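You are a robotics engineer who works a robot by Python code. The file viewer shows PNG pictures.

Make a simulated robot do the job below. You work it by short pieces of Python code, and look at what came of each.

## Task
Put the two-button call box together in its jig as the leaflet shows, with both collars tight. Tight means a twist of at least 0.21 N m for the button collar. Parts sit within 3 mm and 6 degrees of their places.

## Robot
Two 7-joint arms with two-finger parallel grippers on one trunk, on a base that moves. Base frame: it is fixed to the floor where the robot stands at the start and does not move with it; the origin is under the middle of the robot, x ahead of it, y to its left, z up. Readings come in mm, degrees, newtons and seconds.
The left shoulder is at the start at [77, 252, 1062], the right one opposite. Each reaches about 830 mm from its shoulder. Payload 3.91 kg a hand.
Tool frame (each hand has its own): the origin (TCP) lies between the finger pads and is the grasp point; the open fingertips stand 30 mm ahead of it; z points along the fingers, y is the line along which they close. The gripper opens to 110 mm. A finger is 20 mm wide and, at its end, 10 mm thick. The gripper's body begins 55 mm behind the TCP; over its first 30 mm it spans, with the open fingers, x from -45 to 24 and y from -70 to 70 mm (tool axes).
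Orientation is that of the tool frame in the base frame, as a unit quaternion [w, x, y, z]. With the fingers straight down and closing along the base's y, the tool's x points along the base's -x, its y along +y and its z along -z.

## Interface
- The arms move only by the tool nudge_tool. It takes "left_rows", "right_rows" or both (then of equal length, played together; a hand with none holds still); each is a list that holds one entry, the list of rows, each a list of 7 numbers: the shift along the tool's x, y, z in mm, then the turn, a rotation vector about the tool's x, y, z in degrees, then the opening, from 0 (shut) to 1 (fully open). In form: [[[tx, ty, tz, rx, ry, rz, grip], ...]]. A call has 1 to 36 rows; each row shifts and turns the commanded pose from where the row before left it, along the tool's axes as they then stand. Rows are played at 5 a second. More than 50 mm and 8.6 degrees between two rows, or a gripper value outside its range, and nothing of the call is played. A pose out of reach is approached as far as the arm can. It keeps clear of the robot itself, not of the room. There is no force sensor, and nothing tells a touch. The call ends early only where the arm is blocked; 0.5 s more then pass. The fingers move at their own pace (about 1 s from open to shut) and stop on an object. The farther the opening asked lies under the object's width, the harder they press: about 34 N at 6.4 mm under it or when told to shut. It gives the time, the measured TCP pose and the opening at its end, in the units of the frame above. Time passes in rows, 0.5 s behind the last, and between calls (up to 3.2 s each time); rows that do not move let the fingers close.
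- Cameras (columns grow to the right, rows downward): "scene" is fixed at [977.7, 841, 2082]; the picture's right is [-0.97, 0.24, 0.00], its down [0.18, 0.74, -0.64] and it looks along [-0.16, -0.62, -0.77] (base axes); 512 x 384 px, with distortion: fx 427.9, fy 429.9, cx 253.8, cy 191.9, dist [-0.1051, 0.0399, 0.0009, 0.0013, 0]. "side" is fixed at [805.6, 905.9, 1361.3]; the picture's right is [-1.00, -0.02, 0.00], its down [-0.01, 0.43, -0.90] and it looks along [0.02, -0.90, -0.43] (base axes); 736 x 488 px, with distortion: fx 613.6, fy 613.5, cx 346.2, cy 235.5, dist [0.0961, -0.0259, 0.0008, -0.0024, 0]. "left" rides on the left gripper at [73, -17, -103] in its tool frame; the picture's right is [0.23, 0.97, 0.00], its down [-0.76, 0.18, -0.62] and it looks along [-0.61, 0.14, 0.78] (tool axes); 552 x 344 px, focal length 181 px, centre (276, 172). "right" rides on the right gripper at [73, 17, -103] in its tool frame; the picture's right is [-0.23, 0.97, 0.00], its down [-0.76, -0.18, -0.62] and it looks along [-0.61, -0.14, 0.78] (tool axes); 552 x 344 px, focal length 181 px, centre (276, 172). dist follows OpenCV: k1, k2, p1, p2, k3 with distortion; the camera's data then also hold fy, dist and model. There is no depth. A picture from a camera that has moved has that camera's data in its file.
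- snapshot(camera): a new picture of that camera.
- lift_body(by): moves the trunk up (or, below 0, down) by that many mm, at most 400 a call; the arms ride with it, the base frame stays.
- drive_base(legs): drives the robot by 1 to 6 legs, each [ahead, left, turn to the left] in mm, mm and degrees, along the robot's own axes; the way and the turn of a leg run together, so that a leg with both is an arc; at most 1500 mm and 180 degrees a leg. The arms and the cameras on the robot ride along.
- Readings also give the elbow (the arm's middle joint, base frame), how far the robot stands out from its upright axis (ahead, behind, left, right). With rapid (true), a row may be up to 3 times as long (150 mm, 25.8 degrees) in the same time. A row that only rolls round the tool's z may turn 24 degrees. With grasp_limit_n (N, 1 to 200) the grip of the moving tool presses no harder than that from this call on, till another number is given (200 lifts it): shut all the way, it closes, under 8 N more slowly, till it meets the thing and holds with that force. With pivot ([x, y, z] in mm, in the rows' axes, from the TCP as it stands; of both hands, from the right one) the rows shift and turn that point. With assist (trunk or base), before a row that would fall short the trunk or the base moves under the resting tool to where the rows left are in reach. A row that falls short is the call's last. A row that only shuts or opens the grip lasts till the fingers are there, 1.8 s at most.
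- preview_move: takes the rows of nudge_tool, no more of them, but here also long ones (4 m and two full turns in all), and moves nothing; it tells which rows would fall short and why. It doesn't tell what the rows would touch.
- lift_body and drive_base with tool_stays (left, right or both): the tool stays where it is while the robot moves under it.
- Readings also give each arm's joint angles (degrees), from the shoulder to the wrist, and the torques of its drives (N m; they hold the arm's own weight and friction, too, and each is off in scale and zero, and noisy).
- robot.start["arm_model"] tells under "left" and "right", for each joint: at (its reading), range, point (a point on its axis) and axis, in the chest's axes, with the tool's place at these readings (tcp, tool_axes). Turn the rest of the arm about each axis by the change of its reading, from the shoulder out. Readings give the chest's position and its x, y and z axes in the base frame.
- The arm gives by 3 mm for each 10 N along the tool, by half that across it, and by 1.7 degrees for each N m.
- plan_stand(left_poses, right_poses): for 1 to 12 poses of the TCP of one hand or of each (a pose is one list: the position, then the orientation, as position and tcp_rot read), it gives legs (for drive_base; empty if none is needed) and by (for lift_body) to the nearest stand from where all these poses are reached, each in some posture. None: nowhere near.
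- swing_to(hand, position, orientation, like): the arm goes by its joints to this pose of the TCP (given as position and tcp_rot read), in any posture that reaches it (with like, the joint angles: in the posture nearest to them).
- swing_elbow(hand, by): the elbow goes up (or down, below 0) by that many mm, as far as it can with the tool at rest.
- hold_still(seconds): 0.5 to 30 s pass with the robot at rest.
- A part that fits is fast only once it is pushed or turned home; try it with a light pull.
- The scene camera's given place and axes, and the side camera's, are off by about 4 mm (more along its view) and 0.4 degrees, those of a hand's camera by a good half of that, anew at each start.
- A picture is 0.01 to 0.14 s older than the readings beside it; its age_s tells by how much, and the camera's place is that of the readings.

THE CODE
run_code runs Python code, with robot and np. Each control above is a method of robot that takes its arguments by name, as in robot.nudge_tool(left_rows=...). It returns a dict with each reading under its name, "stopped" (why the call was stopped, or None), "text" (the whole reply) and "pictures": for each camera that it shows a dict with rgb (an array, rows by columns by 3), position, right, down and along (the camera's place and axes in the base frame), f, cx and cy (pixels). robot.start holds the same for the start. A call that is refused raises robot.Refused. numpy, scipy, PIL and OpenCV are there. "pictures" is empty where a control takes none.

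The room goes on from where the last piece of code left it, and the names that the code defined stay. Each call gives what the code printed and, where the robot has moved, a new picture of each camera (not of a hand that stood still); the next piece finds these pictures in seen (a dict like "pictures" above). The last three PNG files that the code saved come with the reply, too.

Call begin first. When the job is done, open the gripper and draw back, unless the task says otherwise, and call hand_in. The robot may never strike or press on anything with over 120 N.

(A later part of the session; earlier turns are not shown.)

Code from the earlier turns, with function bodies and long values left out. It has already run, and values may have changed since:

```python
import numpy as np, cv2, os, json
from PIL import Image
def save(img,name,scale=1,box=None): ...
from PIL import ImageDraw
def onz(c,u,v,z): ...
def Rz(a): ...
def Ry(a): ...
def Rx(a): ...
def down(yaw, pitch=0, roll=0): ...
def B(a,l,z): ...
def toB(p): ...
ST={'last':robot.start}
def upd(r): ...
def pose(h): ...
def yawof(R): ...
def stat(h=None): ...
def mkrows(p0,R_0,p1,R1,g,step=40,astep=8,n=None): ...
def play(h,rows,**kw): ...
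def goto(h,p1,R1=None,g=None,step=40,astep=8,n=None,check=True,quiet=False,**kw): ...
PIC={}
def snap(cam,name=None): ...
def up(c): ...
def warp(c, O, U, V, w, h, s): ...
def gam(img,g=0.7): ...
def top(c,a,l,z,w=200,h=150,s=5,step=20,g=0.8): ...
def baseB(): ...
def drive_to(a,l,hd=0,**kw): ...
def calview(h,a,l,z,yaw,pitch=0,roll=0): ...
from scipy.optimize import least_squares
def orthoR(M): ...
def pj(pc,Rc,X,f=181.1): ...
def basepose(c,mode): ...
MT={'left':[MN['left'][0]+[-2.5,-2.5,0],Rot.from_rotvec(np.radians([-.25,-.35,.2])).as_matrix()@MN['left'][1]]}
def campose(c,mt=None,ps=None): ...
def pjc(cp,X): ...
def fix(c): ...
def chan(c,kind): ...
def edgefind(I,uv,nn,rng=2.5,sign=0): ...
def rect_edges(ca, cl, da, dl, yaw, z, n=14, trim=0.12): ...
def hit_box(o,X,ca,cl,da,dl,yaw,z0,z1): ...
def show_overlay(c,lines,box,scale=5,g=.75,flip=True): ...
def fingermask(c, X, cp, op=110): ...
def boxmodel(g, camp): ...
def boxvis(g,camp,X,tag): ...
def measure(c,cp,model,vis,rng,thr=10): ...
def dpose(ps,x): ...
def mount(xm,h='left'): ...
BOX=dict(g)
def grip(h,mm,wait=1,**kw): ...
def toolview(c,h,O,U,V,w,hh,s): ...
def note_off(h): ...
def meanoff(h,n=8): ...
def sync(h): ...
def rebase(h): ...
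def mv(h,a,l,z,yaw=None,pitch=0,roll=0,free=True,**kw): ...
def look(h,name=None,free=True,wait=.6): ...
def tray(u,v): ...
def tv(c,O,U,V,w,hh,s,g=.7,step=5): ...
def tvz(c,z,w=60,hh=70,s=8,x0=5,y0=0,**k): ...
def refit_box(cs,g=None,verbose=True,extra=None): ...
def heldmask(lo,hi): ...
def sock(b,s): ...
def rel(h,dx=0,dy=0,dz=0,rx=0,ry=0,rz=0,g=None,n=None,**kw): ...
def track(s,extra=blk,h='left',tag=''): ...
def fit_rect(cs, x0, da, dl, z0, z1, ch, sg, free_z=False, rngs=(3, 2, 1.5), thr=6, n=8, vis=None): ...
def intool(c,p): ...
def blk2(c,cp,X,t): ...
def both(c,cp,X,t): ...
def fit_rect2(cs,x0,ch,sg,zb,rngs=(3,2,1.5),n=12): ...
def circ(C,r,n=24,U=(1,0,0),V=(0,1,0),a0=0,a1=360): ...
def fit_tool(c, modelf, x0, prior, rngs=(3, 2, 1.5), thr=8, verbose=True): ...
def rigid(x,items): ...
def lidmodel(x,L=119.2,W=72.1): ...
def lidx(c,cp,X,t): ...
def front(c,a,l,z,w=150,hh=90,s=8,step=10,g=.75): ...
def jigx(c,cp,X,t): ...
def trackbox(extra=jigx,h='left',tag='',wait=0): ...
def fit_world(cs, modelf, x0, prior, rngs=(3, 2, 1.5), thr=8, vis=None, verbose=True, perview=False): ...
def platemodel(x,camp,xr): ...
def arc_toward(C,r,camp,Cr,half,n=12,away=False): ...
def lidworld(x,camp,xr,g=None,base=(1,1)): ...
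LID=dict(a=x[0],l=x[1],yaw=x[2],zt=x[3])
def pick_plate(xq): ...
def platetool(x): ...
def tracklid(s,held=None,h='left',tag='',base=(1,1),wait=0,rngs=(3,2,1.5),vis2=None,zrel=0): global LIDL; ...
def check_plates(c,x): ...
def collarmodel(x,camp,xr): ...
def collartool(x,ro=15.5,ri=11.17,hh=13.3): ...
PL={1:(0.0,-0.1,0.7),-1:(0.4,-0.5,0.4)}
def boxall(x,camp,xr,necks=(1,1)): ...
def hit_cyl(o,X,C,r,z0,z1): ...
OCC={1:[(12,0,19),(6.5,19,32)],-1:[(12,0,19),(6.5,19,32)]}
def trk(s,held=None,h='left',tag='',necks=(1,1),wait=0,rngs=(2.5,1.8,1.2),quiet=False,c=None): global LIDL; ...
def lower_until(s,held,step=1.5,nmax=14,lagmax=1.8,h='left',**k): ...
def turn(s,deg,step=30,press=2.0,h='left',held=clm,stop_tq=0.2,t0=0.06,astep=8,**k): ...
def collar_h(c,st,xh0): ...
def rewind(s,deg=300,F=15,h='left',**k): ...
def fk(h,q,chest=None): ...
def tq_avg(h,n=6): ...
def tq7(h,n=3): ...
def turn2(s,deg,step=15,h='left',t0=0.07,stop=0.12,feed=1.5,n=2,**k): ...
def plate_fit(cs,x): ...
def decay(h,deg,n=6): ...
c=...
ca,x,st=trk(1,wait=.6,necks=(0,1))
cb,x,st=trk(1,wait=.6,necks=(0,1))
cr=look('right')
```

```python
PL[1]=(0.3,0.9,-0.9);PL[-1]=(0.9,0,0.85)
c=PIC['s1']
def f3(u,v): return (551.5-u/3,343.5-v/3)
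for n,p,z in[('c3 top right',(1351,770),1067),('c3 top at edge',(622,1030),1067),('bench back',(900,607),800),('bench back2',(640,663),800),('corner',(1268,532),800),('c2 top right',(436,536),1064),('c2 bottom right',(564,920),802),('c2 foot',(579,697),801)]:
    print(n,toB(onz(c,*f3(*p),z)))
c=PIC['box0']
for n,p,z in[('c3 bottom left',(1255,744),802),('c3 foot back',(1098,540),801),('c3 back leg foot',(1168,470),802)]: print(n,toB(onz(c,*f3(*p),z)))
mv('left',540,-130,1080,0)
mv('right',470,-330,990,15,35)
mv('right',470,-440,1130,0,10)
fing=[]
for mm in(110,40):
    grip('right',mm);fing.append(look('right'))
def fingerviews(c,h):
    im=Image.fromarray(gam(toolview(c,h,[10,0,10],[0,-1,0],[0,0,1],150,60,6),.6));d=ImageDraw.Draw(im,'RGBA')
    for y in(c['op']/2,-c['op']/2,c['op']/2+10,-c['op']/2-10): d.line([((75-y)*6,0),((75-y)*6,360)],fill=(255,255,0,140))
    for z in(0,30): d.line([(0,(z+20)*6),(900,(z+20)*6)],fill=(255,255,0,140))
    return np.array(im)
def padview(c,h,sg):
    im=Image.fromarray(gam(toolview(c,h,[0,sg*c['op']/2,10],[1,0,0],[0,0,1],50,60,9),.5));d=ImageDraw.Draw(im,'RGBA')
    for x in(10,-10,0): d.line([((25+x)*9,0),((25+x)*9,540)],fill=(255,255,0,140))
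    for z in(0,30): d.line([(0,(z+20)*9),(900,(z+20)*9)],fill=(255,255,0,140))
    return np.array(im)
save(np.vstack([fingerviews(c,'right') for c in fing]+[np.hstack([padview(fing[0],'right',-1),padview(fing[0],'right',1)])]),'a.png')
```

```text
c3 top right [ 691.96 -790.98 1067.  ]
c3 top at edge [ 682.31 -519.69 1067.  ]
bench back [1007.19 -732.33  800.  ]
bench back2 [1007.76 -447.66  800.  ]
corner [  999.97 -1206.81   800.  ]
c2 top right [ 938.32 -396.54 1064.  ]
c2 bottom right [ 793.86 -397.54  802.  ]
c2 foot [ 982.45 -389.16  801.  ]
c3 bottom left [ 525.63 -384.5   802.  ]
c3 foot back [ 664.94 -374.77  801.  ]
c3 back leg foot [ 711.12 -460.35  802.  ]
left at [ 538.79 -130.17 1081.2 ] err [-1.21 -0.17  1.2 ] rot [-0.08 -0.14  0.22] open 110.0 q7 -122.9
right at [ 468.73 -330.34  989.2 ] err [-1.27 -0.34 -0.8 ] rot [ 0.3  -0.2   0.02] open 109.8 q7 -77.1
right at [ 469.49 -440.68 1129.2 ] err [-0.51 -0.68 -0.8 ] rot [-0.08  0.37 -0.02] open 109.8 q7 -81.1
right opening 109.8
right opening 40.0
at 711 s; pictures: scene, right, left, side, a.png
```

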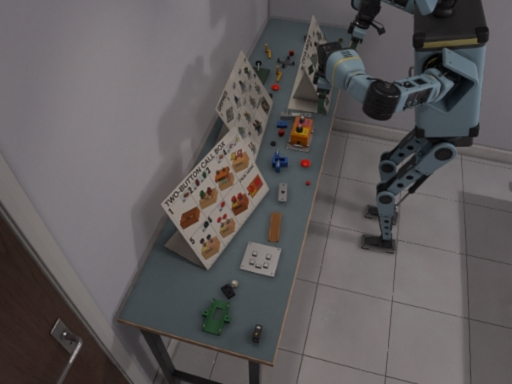

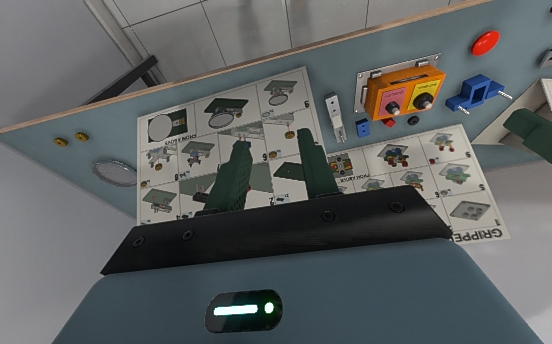

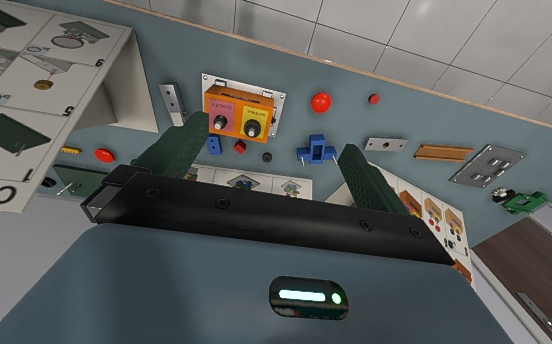

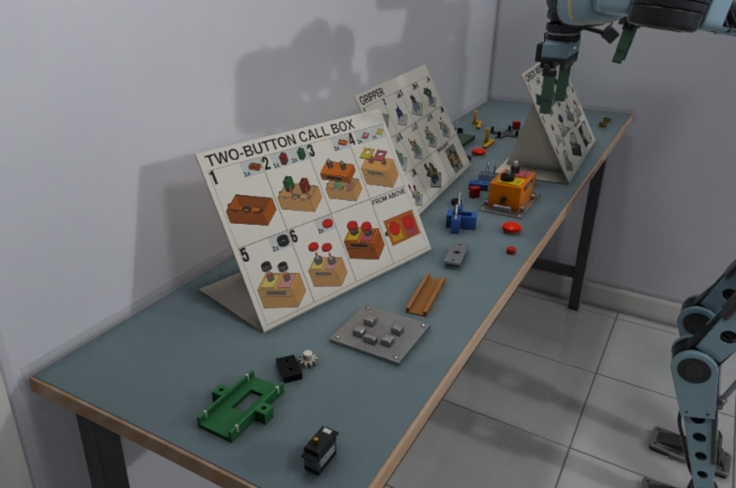

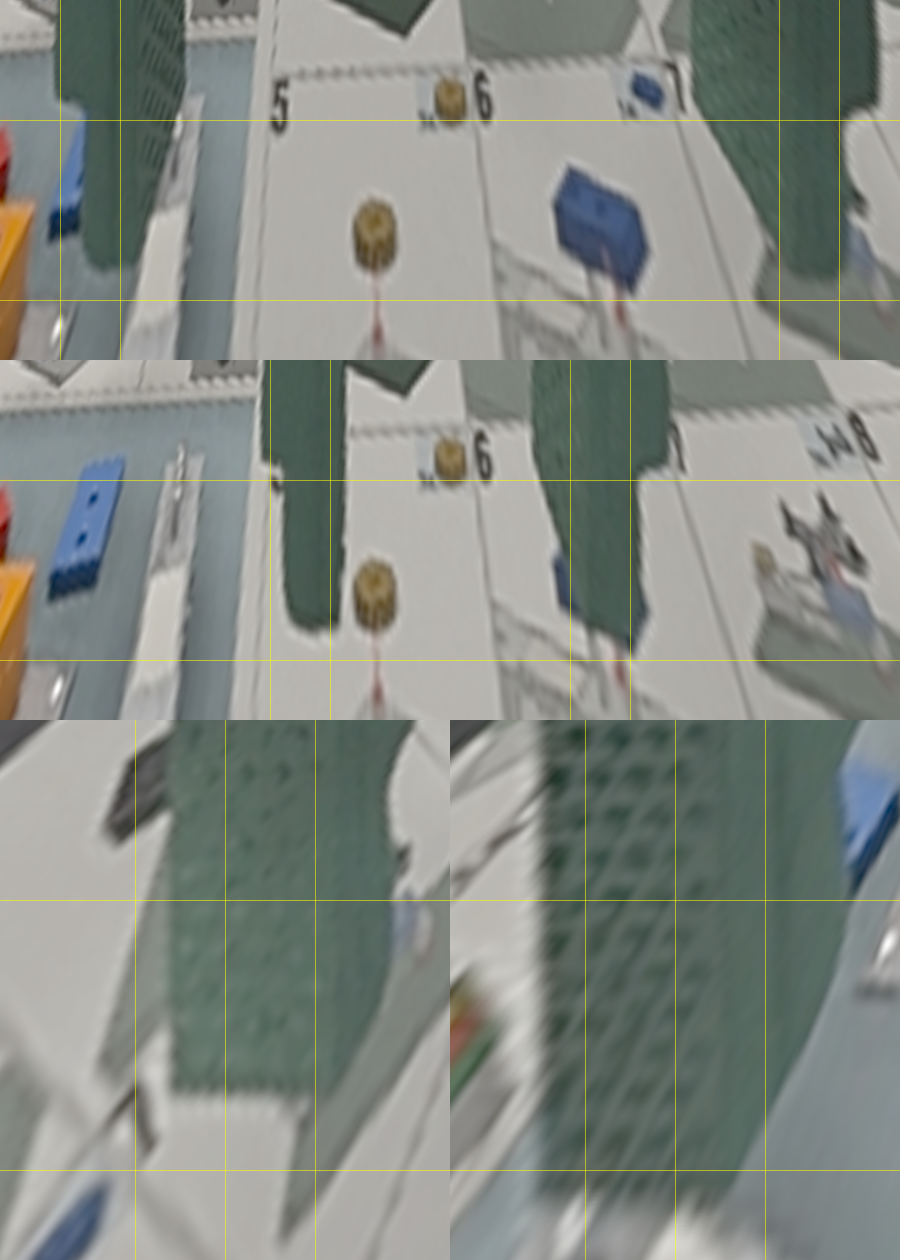

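```python
mv('left',500,60,1120,0)
grip('right',110)
mv('right',560,-220,1080,0)
calr=[]
for a,l,z,y in[(630,-195,950,0),(616,-180,960,-90),(610,-190,945,-180),(616,-185,990,-260),(616,-170,945,-130)]:
    mv('right',a,l,z,y);calr.append(look('right'))
mv('right',600,-200,1000,-20)
```

```text
left at [ 499.66   59.67 1120.3 ] err [-0.34 -0.33  0.3 ] rot [-0.22 -0.06  0.22] open 110.0 q7 -151.6
right opening 109.8
Traceback (most recent call last):
  File "code78", line 4, in <module>
    mv('right',560,-220,1080,0)
    ~~^^^^^^^^^^^^^^^^^^^^^^^^^
  File "code19", line 17, in mv
    r=goto(h,B(a,l,z),R,quiet=True,**kw);p,R=pose(h);e=toB(p-CMD[h][0]);er=toB(np.degrees(Rot.from_matrix(R@CMD[h][1].T).as_rotvec()))
  File "code6", line 16, in goto
    raise RuntimeError('preview: '+t)
RuntimeError: preview: right hand would fall short: row 7 (row 7: the arm would meet the robot's body; short by 15.0 mm and 1.0 degrees; no clear posture reaches the last pose from here; it does with the base 100.0 mm ahead and 0.0 to the left; it does with the tool turned by [13.0, -7.0, 0.0] degrees about the base axes; with assist the robot looks for a place from which the rows are in reach)
at 713 s; pictures: scene, right, left, side
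```

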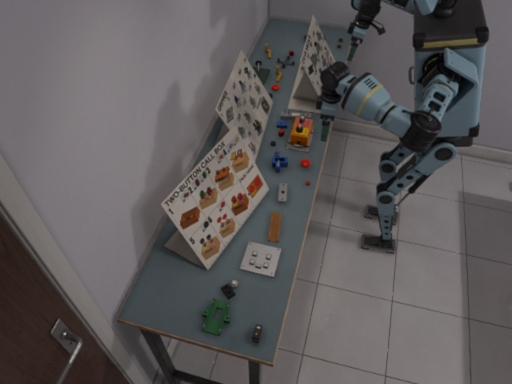

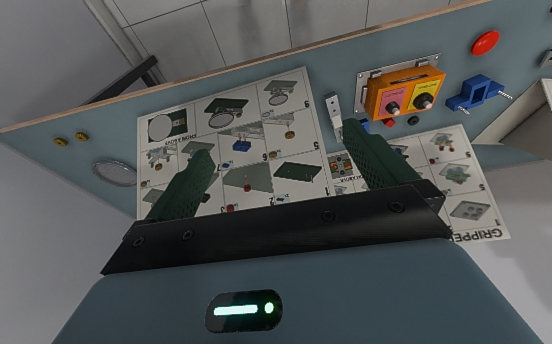

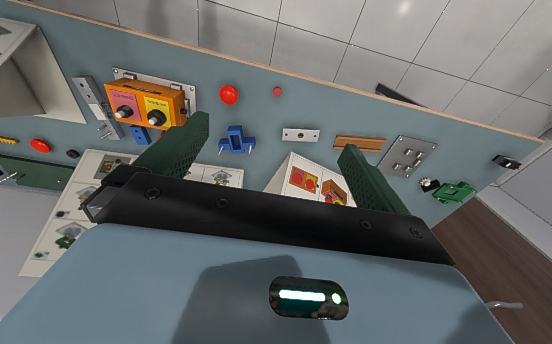

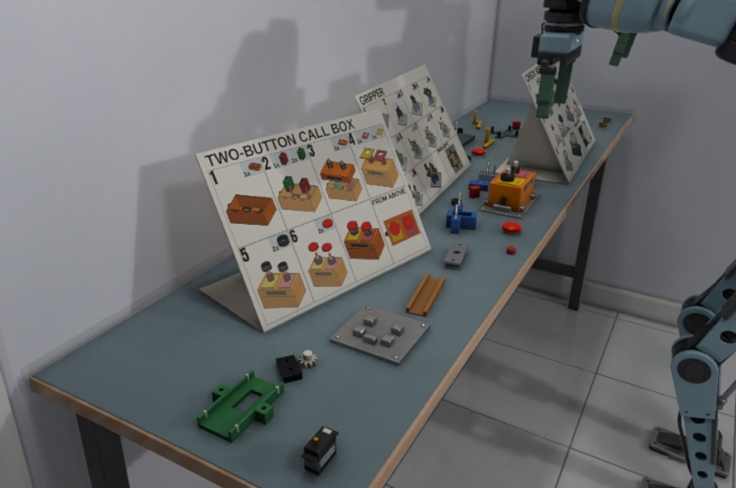

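```python
xb=np.array([615.6,-186.8,0.3,863.4,-0.9,0.85])
def occ(c,cp,X,t):
    v=np.ones(len(X),bool)
    if t in('lid','lidn','pl'):
        for ss in(1,-1):
            for r,z0,z1 in OCC[ss]: v&=~hit_cyl(cp[0],X,B(LID['a']+6,LID['l']+29*ss,0),r,LID['zt']+z0+1.7,LID['zt']+z1)
    if t=='jig': v&=~hit_box(cp[0],X,615.8,-187.3,78,126,0,804,867)&~hit_box(cp[0],X,615.8,-121,18,20,0,815,838)
    return v
def fullmodel(x,camp,xr):
    return boxall(x,camp,xr,(0,1))+[(X,n,'lum',-1,'jig') for X,n in rect_edges(x[0]+0.2,x[1]-0.5,BOX['jda'],BOX['jdl'],0,x[3]-59.5,24,.05)]
xmr=np.array([-1.5,1.5,2.5,0,0,0.]);xv=np.zeros((len(calr),6));xx=xb.copy()
for rng in(5,4,3,2,1.5,1.5):
    cps=[campose(c,mount(xmr,'right'),dpose(c['use'],xv[i])) for i,c in enumerate(calr)];xr=xx.copy()
    Ms=[measure(c,cps[i],fullmodel(xx,cps[i][0],xr),lambda X,t:occ(c,cps[i],X,t),rng,8) for i,c in enumerate(calr)]
    def res(y):
        o=[];x=np.concatenate([y[6:10],xb[4:]]);v=y[10:].reshape(-1,6)
        for i,c in enumerate(calr):
            cp=campose(c,mount(y[:6],'right'),dpose(c['use'],v[i]))
            for (X,*_),(ok,q,nn) in zip(fullmodel(x,cps[i][0],xr),Ms[i]):
                r=((pjc(cp,X)-q)*nn).sum(1)[ok];s=.35*rng/1.5;o.append(np.sign(r)*np.sqrt(np.log1p((r/s)**2))*.45)
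        return np.concatenate(o+[y[:3]/2.5,y[3:6]/.3,(y[6:10]-xb[:4])/[.7,.7,.3,.5],(v/[.45,.45,.6,.12,.12,.12]).ravel()])
    so=least_squares(res,np.concatenate([xmr,xx[:4],xv.ravel()]),max_nfev=8);xmr=so.x[:6];xx[:4]=so.x[6:10];xv=so.x[10:].reshape(-1,6)
    print(rng,round(so.cost,1),len(so.fun),xmr,xx[:4])
MT['right']=mount(xmr,'right')
save(np.vstack([fingerviews(c,'right') for c in fing]+[np.hstack([padview(fing[0],'right',-1),padview(fing[0],'right',1)])]),'a.png')
```

```text
Traceback (most recent call last):
  File "code79", line 12, in <module>
    xmr=np.array([-1.5,1.5,2.5,0,0,0.]);xv=np.zeros((len(calr),6));xx=xb.copy()
                                                         ^^^^
NameError: name 'calr' is not defined
at 713 s; pictures: none, as the robot has not moved
```

```python
mv('right',470,-560,1150,0,5)
mv('left',480,-100,1150,0)
drive_to(110,-40)
mv('right',590,-200,1050,0)
calr=[]
for a,l,z,y in[(630,-195,950,0),(616,-180,960,-90),(610,-190,945,-180),(616,-185,990,-260),(616,-170,945,-130)]:
    mv('right',a,l,z,y);calr.append(look('right'))
mv('right',600,-200,1000,-20)
xmr=np.array([-1.5,1.5,2.5,0,0,0.]);xv=np.zeros((len(calr),6));xx=xb.copy()
for rng in(5,4,3,2,1.5,1.5):
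    cps=[campose(c,mount(xmr,'right'),dpose(c['use'],xv[i])) for i,c in enumerate(calr)];xr=xx.copy()
    Ms=[measure(c,cps[i],fullmodel(xx,cps[i][0],xr),lambda X,t:occ(c,cps[i],X,t),rng,8) for i,c in enumerate(calr)]
    def res(y):
        o=[];x=np.concatenate([y[6:10],xb[4:]]);v=y[10:].reshape(-1,6)
        for i,c in enumerate(calr):
            cp=campose(c,mount(y[:6],'right'),dpose(c['use'],v[i]))
            for (X,*_),(ok,q,nn) in zip(fullmodel(x,cps[i][0],xr),Ms[i]):
                r=((pjc(cp,X)-q)*nn).sum(1)[ok];s=.35*rng/1.5;o.append(np.sign(r)*np.sqrt(np.log1p((r/s)**2))*.45)
        return np.concatenate(o+[y[:3]/2.5,y[3:6]/.3,(y[6:10]-xb[:4])/[.7,.7,.3,.5],(v/[.45,.45,.6,.12,.12,.12]).ravel()])
    so=least_squares(res,np.concatenate([xmr,xx[:4],xv.ravel()]),max_nfev=8);xmr=so.x[:6];xx[:4]=so.x[6:10];xv=so.x[10:].reshape(-1,6)
    print(rng,round(so.cost,1),len(so.fun),xmr,xx[:4])
MT['right']=mount(xmr,'right')
save(np.vstack([fingerviews(c,'right') for c in fing]+[np.hstack([padview(fing[0],'right',-1),padview(fing[0],'right',1)])]),'a.png')
```

```text
right at [ 470.25 -558.13 1150.  ] err [0.25 1.87 0.  ] rot [ 0.34  0.11 -0.05] open 109.8 q7 -94.6
left at [ 479.07 -100.58 1149.8 ] err [-0.93 -0.58 -0.2 ] rot [-0.11 -0.03  0.22] open 110.0 q7 -121.9
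base (array([111.22, -44.19]), 0.5)
right at [ 591.01 -200.03 1048.1 ] err [ 1.01 -0.03 -1.9 ] rot [-0.17  0.19  0.08] open 109.8 q7 -115.8
right at [ 628.5  -193.03  949.2 ] err [-1.5   1.97 -0.8 ] rot [ 0.03 -0.11 -0.15] open 109.8 q7 -122.6
right at [ 615.19 -180.21  960.6 ] err [-0.81 -0.21  0.6 ] rot [ 0.3  -0.17 -0.24] open 109.8 q7 -29.4
right at [ 609.84 -188.85  945.6 ] err [-0.16  1.15  0.6 ] rot [ 0.11  0.03 -0.26] open 109.8 q7 59.6
right at [ 615.17 -185.27  989.6 ] err [-0.83 -0.27 -0.4 ] rot [ 0.21 -0.1  -0.14] open 109.8 q7 138.8
right at [ 615.16 -168.75  945.2 ] err [-0.84  1.25  0.2 ] rot [ 0.32 -0.03  0.6 ] open 109.8 q7 10.0
right at [ 600.02 -199.32 1000.7 ] err [0.02 0.68 0.7 ] rot [0.33 0.14 0.37] open 109.8 q7 -98.2
5 69.9 1346 [ 0.92  2.37  2.08  0.01  0.1  -0.26] [ 615.23 -187.24    0.25  863.48]
4 42.4 1318 [ 1.21  2.42  2.24  0.03  0.04 -0.29] [ 615.21 -187.27    0.23  863.49]
3 41.0 1352 [ 1.32  2.43  2.33  0.04  0.02 -0.32] [ 615.21 -187.28    0.23  863.49]
2 59.7 1380 [ 1.44  2.44  2.32  0.05 -0.01 -0.35] [ 615.22 -187.28    0.27  863.49]
1.5 80.1 1382 [ 1.47  2.43  2.28  0.05 -0.01 -0.36] [ 615.24 -187.29    0.32  863.49]
1.5 79.8 1382 [ 1.44  2.43  2.28  0.05 -0.01 -0.36] [ 615.25 -187.29    0.33  863.49]
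at 741 s; pictures: scene, right, left, side, a.png
```

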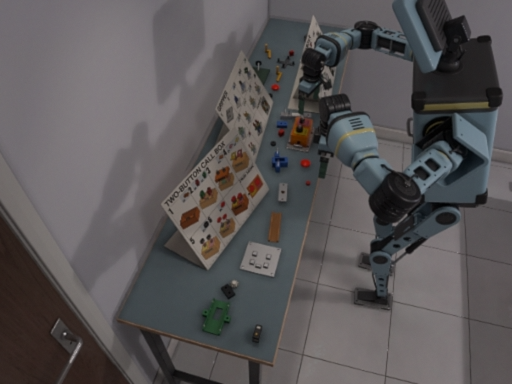

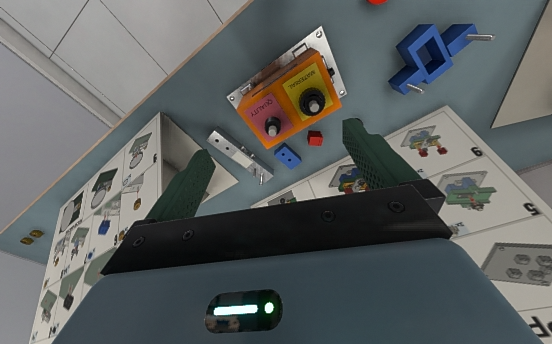

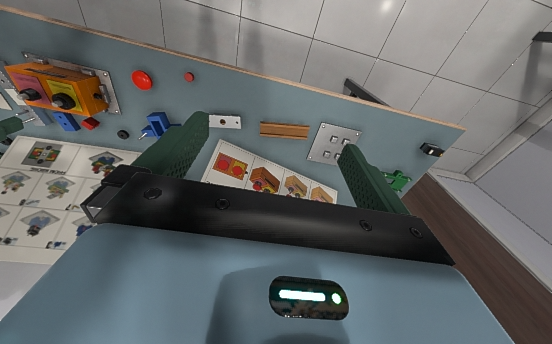

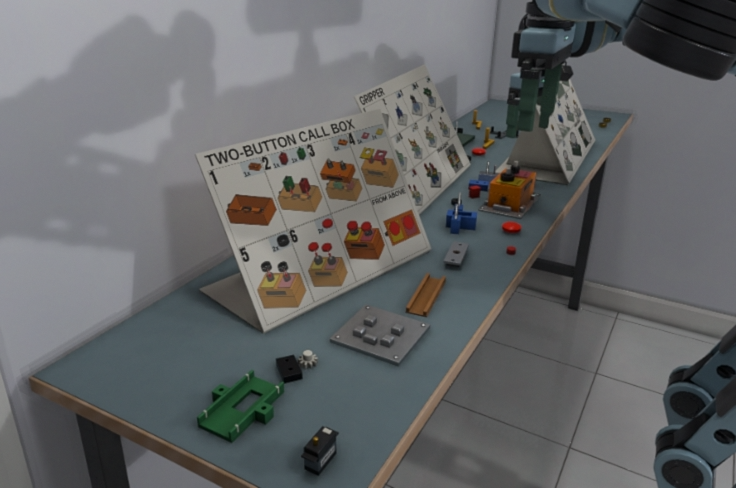

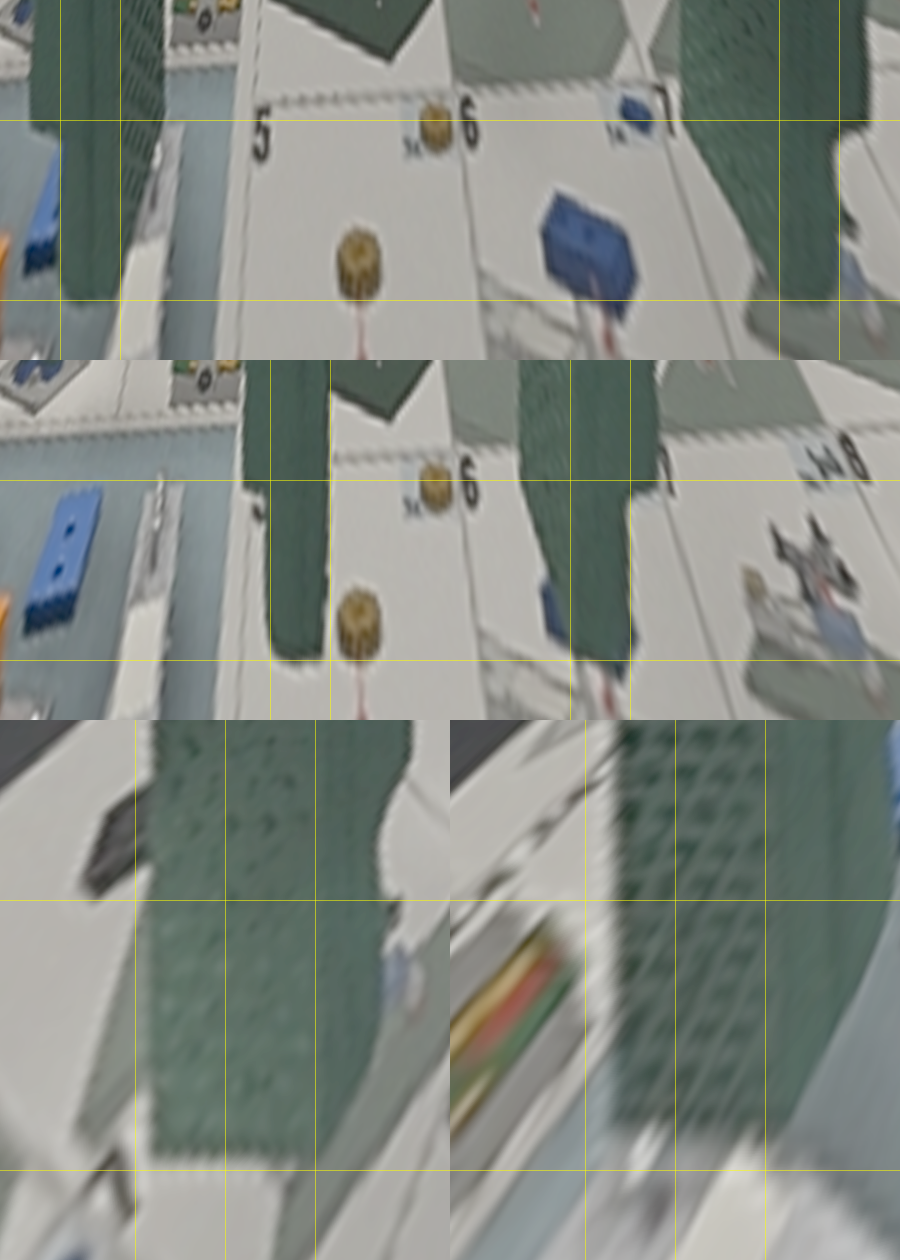

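```python
def quad(p0,p1,p2,p3,n=40,m=25):
    u,v=np.meshgrid(np.linspace(0,1,n),np.linspace(0,1,m));u=u.reshape(-1,1);v=v.reshape(-1,1)
    p0,p1,p2,p3=[B(*p) for p in(p0,p1,p2,p3)];return (1-v)*((1-u)*p0+u*p1)+v*((1-u)*p3+u*p2)
OBS={'c3':np.vstack([quad((526,-384,802),(541,-800,802),(693,-795,1068),(675,-368,1068)),quad((712,-375,802),(730,-795,802),(660,-795,1010),(645,-370,1010))]),
'c2':quad((778,20,802),(795,-398,802),(939,-397,1065),(915,25,1065)),
'c1':quad((790,546,802),(671,140,802),(808,112,1065),(928,509,1065)),
'wall':quad((1005,-1200,800),(1005,800,800),(1005,800,1500),(1005,-1200,1500),130,50)}
def segd(Pts,a,b):
    d=b-a;t=np.clip((Pts-a)@d/(d@d),0,1);return np.linalg.norm(Pts-(a+t[:,None]*d),axis=1).min()
def boxd(Pts,p,R,lo,hi):
    Q=(Pts-p)@R;return np.linalg.norm(np.maximum(np.maximum(np.array(lo)-Q,Q-np.array(hi)),0),axis=1).min()
def clear(h,pr=True):
    Pj,Aj,tc,Rt=fk(h,ST['last'][h+'_joint angles']);p,R=pose(h);out={}
    sy=17 if h=='right' else -17;w=max(53,ST['last'][h+'_opening']/2+16)
    for k,Pts in OBS.items():
        d={'upper':segd(Pts,Pj[1],Pj[3])-65,'fore':segd(Pts,Pj[3],Pj[5])-72,'wrist':segd(Pts,Pj[5],p-R[:,2]*110)-55,
           'body':boxd(Pts,p,R,(-45,-w,-120),(24,w,-50)),'cam':boxd(Pts,p,R,(24,sy-25,-160),(105,sy+25,-85)),'fing':boxd(Pts,p,R,(-10,-w,-50),(10,w,30))}
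        j=min(d,key=d.get);out[k]=(j,round(d[j]))
    if pr:print('   clear',out,'elbow',toB(Pj[3]).round(),'wrist',toB(Pj[5]).round(),'q',ST['last'][h+'_joint angles'])
    return min(v[1] for v in out.values())
mv('right',520,-280,1200,0,12)
drive_to(110,-430)
drive_to(285,-430)
stat();clear('right');clear('left')
mv('right',860,-690,1190,0,15);clear('right')
c=look('right','K0');save(top(fix(c),900,-650,806,400,240,3.5,20),'a.png')
```

```text
right at [ 521.84 -278.95 1200.8 ] err [1.84 1.05 0.8 ] rot [ 0.14  0.17 -0.05] open 109.8 q7 -112.6
base (array([ 102.9 , -426.05]), 0.5)
base (array([ 284.52, -429.78]), 0.3999999999999986)
left p [ 505.2 -437.3 1151.1] B [ 654.81 -132.98 1151.1 ] yaw -29.2 z [-0. -0. -1.] open 110.0 q [134.7, 64.6, -100.8, 122.7, -71.5, 96.2, -122.1] elbow [463.4, -137.5, 1295.9]
right p [ 282.2 -924.4 1201. ] B [ 699.65 -666.82 1201.  ] yaw -29.5 z [ 0.18 -0.1  -0.98] open 109.8 q [119.4, 52.9, -74.6, 118.8, -81.1, 103.9, -112.6] elbow [11.2, -1074.6, 1283.7]
t 750.4 base [36.9, -514.1, -29.0] trunk [-476.0, 39.0] out [444.0, 280.0, 610.0, 570.0]
   clear {'c3': ('fing', 102), 'c2': ('fing', 318), 'c1': ('fing', 722), 'wall': ('body', 272)} elbow [ 538. -931. 1281.] wrist [ 660. -668. 1387.] q [119.4, 52.9, -74.6, 118.8, -81.1, 103.9, -112.6]
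   clear {'c3': ('fing', 173), 'c2': ('fing', 252), 'c1': ('fing', 232), 'wall': ('fore', 278)} elbow [ 469.  109. 1298.] wrist [ 656. -133. 1340.] q [134.7, 64.6, -100.8, 122.7, -71.5, 96.2, -122.1]
right at [ 859.12 -691.74 1189.6 ] err [-0.88 -1.74 -0.4 ] rot [ 0.12  0.53 -0.03] open 109.8 q7 -136.8
   clear {'c3': ('fore', 167), 'c2': ('fing', 252), 'c1': ('fing', 740), 'wall': ('body', 115)} elbow [ 587. -879. 1275.] wrist [ 812. -692. 1374.] q [116.5, 41.0, -79.1, 84.5, -93.9, 97.6, -136.8]
at 752 s; pictures: scene, right, left, side, a.png
```

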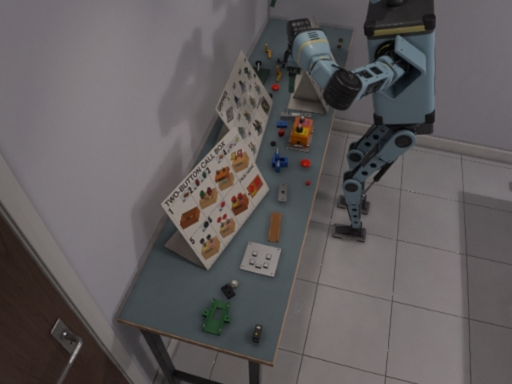

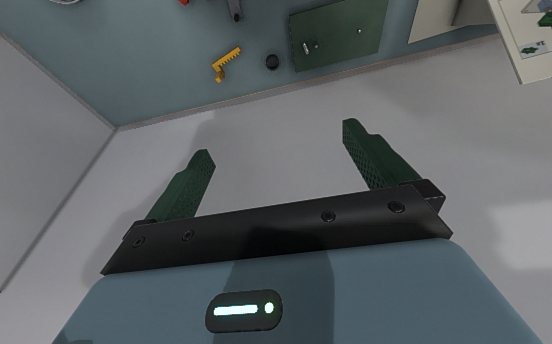

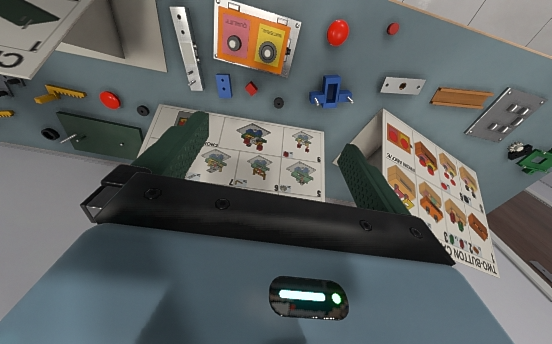

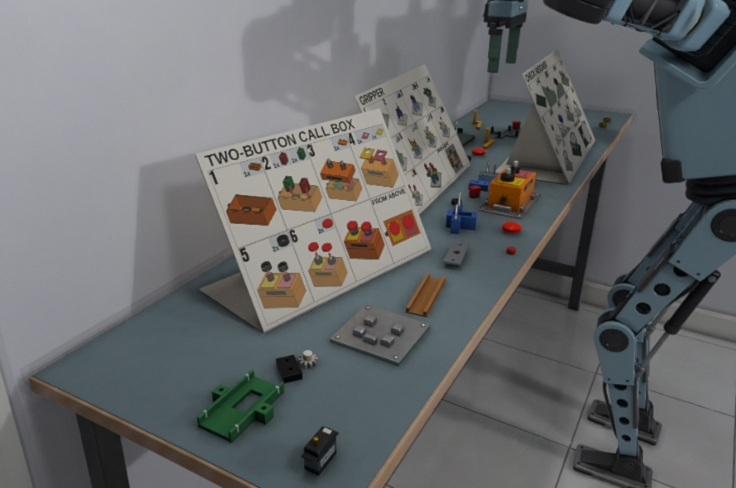

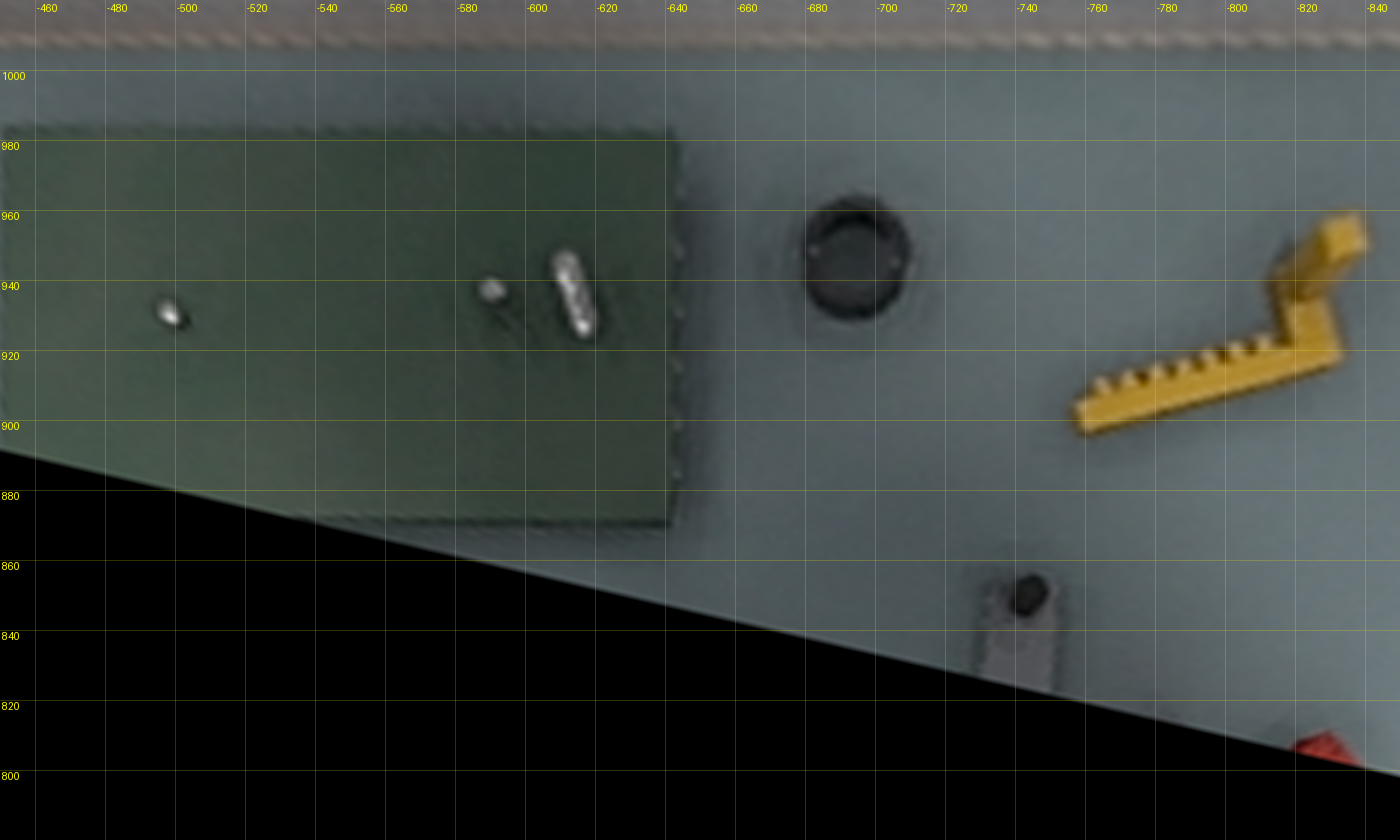

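```python
import inspect
stat()
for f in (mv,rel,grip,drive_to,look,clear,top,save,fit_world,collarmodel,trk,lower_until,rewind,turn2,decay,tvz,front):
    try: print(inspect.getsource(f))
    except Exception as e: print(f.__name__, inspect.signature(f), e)
```

```text
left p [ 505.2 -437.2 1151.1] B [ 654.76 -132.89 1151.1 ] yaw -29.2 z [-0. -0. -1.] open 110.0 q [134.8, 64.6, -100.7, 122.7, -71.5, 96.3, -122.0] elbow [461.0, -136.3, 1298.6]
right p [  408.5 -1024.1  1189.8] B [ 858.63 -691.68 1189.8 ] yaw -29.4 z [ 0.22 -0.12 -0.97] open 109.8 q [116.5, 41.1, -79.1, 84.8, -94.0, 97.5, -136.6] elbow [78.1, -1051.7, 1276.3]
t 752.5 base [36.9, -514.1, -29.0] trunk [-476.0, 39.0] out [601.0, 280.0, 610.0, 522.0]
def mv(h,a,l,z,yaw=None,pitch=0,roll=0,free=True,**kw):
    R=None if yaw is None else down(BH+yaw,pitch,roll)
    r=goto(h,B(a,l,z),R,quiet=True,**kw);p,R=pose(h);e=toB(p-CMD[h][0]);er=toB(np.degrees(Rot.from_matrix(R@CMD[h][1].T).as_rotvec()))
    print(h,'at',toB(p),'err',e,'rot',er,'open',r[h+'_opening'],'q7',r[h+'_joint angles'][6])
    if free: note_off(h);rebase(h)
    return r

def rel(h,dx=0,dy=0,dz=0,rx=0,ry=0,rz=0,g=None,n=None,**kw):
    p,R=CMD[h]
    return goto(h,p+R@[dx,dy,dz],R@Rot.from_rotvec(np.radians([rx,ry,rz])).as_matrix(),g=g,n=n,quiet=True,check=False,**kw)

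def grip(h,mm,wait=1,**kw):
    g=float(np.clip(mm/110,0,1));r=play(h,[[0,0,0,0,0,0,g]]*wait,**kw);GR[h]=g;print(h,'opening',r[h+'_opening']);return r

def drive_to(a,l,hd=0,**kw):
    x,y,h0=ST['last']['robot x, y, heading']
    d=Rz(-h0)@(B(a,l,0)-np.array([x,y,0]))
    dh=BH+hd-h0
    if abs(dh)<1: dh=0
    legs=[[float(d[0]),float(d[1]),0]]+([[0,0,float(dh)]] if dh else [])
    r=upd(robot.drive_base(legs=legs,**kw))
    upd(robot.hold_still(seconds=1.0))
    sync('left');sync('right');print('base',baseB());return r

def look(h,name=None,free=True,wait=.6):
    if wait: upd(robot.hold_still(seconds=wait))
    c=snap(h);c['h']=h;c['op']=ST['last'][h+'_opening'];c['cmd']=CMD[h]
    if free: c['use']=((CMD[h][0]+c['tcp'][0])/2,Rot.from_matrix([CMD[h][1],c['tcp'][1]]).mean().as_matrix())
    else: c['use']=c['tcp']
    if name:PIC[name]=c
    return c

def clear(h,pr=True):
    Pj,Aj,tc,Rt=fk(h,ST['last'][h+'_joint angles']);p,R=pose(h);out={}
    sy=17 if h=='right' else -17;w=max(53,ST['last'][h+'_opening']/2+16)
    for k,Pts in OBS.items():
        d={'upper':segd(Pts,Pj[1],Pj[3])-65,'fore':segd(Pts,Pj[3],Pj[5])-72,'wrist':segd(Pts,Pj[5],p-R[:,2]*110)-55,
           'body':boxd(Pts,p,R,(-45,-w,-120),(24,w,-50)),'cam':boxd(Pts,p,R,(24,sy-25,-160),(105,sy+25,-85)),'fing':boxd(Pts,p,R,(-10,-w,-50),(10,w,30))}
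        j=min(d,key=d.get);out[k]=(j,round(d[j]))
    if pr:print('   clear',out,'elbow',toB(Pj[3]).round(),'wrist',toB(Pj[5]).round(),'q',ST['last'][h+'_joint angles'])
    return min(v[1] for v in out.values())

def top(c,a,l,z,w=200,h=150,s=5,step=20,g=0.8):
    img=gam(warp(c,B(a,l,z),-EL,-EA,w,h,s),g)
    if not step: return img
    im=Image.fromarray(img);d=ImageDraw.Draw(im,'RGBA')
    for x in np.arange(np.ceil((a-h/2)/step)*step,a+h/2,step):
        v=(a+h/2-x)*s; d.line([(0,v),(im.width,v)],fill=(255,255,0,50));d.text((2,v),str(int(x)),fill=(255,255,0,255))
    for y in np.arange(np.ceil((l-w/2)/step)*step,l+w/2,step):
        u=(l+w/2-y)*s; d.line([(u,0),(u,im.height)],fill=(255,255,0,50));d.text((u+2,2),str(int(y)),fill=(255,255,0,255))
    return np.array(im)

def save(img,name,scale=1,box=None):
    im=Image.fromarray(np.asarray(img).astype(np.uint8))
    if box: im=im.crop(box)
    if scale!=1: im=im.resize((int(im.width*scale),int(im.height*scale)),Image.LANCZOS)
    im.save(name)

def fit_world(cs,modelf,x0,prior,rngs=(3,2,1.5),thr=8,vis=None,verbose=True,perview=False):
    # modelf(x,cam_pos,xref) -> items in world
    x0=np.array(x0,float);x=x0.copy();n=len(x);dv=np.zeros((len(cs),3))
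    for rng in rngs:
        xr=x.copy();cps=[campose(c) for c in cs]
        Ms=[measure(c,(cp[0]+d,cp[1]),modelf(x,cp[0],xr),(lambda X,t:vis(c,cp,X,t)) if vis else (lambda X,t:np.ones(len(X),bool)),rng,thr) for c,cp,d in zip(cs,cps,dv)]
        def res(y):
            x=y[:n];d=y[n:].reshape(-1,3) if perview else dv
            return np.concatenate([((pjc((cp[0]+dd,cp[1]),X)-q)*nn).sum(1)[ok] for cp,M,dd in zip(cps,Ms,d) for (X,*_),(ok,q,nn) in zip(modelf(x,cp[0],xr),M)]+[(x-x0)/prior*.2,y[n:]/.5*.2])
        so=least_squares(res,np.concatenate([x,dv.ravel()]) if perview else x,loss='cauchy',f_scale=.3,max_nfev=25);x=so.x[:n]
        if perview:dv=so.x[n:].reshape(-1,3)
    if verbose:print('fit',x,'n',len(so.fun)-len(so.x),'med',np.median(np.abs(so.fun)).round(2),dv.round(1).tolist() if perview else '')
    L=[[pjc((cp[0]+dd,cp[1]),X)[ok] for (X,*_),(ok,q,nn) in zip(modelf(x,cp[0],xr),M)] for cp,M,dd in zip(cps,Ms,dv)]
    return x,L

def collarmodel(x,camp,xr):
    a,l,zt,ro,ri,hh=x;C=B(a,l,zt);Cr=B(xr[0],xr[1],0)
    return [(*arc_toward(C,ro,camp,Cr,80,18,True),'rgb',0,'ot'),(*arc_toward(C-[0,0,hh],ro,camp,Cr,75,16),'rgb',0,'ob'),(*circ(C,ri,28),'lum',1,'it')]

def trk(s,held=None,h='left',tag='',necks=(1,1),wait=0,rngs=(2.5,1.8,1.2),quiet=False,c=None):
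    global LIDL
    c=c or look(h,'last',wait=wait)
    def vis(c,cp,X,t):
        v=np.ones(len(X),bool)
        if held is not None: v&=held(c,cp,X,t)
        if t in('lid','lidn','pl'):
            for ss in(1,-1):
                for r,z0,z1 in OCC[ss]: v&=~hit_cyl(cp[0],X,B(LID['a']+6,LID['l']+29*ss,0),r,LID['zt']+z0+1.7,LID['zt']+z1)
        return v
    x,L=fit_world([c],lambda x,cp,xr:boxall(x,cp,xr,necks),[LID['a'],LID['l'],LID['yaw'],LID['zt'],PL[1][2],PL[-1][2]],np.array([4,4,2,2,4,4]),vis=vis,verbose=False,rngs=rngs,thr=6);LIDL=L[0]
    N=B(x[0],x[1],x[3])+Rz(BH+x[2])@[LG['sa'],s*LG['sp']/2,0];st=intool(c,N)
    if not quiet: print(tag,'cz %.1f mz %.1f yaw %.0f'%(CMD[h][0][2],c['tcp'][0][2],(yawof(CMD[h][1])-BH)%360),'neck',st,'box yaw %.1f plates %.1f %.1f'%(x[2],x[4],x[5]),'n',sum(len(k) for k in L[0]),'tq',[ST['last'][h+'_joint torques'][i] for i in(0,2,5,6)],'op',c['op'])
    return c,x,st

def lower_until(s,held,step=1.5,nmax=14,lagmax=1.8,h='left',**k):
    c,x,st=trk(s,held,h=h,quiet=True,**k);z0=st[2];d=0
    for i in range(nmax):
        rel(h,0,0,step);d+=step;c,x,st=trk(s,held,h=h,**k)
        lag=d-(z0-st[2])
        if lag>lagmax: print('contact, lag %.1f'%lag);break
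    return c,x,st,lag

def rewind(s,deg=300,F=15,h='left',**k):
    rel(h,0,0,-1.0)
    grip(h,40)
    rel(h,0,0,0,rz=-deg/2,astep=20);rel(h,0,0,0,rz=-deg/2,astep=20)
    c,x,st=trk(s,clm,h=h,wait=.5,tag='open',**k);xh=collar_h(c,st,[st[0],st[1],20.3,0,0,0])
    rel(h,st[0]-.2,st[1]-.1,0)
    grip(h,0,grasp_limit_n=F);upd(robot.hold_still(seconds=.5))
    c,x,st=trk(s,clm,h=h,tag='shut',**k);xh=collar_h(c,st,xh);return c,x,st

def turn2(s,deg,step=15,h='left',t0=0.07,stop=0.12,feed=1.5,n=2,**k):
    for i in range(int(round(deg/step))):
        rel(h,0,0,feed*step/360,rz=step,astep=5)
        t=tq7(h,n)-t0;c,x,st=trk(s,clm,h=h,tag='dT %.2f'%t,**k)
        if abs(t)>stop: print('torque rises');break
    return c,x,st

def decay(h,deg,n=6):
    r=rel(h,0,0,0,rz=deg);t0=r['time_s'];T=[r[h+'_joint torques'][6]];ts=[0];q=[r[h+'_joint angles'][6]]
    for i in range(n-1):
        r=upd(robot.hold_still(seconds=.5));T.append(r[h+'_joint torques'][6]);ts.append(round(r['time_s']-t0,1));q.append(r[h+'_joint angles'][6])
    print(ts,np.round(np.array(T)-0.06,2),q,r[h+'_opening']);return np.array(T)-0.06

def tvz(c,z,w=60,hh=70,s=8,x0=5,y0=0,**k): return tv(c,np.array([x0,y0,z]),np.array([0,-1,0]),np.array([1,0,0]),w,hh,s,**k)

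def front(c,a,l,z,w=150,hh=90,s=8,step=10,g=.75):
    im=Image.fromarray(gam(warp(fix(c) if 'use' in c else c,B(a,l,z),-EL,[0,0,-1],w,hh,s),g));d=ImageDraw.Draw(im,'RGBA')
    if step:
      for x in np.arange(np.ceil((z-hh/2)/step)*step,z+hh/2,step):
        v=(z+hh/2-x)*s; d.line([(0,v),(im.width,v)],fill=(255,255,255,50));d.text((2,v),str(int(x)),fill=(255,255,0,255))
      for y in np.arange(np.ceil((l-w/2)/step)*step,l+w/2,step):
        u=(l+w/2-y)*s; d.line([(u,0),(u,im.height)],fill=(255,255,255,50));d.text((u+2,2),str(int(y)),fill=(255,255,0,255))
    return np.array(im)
at 752 s; pictures: none, as the robot has not moved
```

```python
clear('right')
c=look('right','K1')
save(gam(c['rgb'],.8),'a.png',2.5)
save(top(fix(c),900,-680,810,360,260,3),'b.png')
print({k:(np.round([toB(p) for p in v]).min(0),np.round([toB(p) for p in v]).max(0)) for k,v in OBS.items()})
s=robot.snapshot(camera='scene');save(s['pictures']['scene']['rgb'],'c.png',2.5)
```

```text
clear {'c3': ('fore', 168), 'c2': ('fing', 252), 'c1': ('fing', 740), 'wall': ('body', 116)} elbow [ 587. -879. 1275.] wrist [ 811. -692. 1374.] q [116.5, 41.1, -79.1, 84.8, -94.0, 97.5, -136.6]
{'c3': (array([ 526., -800.,  802.]), array([ 730., -368., 1068.])), 'c2': (array([ 778., -398.,  802.]), array([ 939.,   25., 1065.])), 'c1': (array([671., 112., 802.]), array([ 928.,  546., 1065.])), 'wall': (array([ 1005., -1200.,   800.]), array([1005.,  800., 1500.]))}
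at 753 s; pictures: scene, side, a.png, b.png, c.png
```

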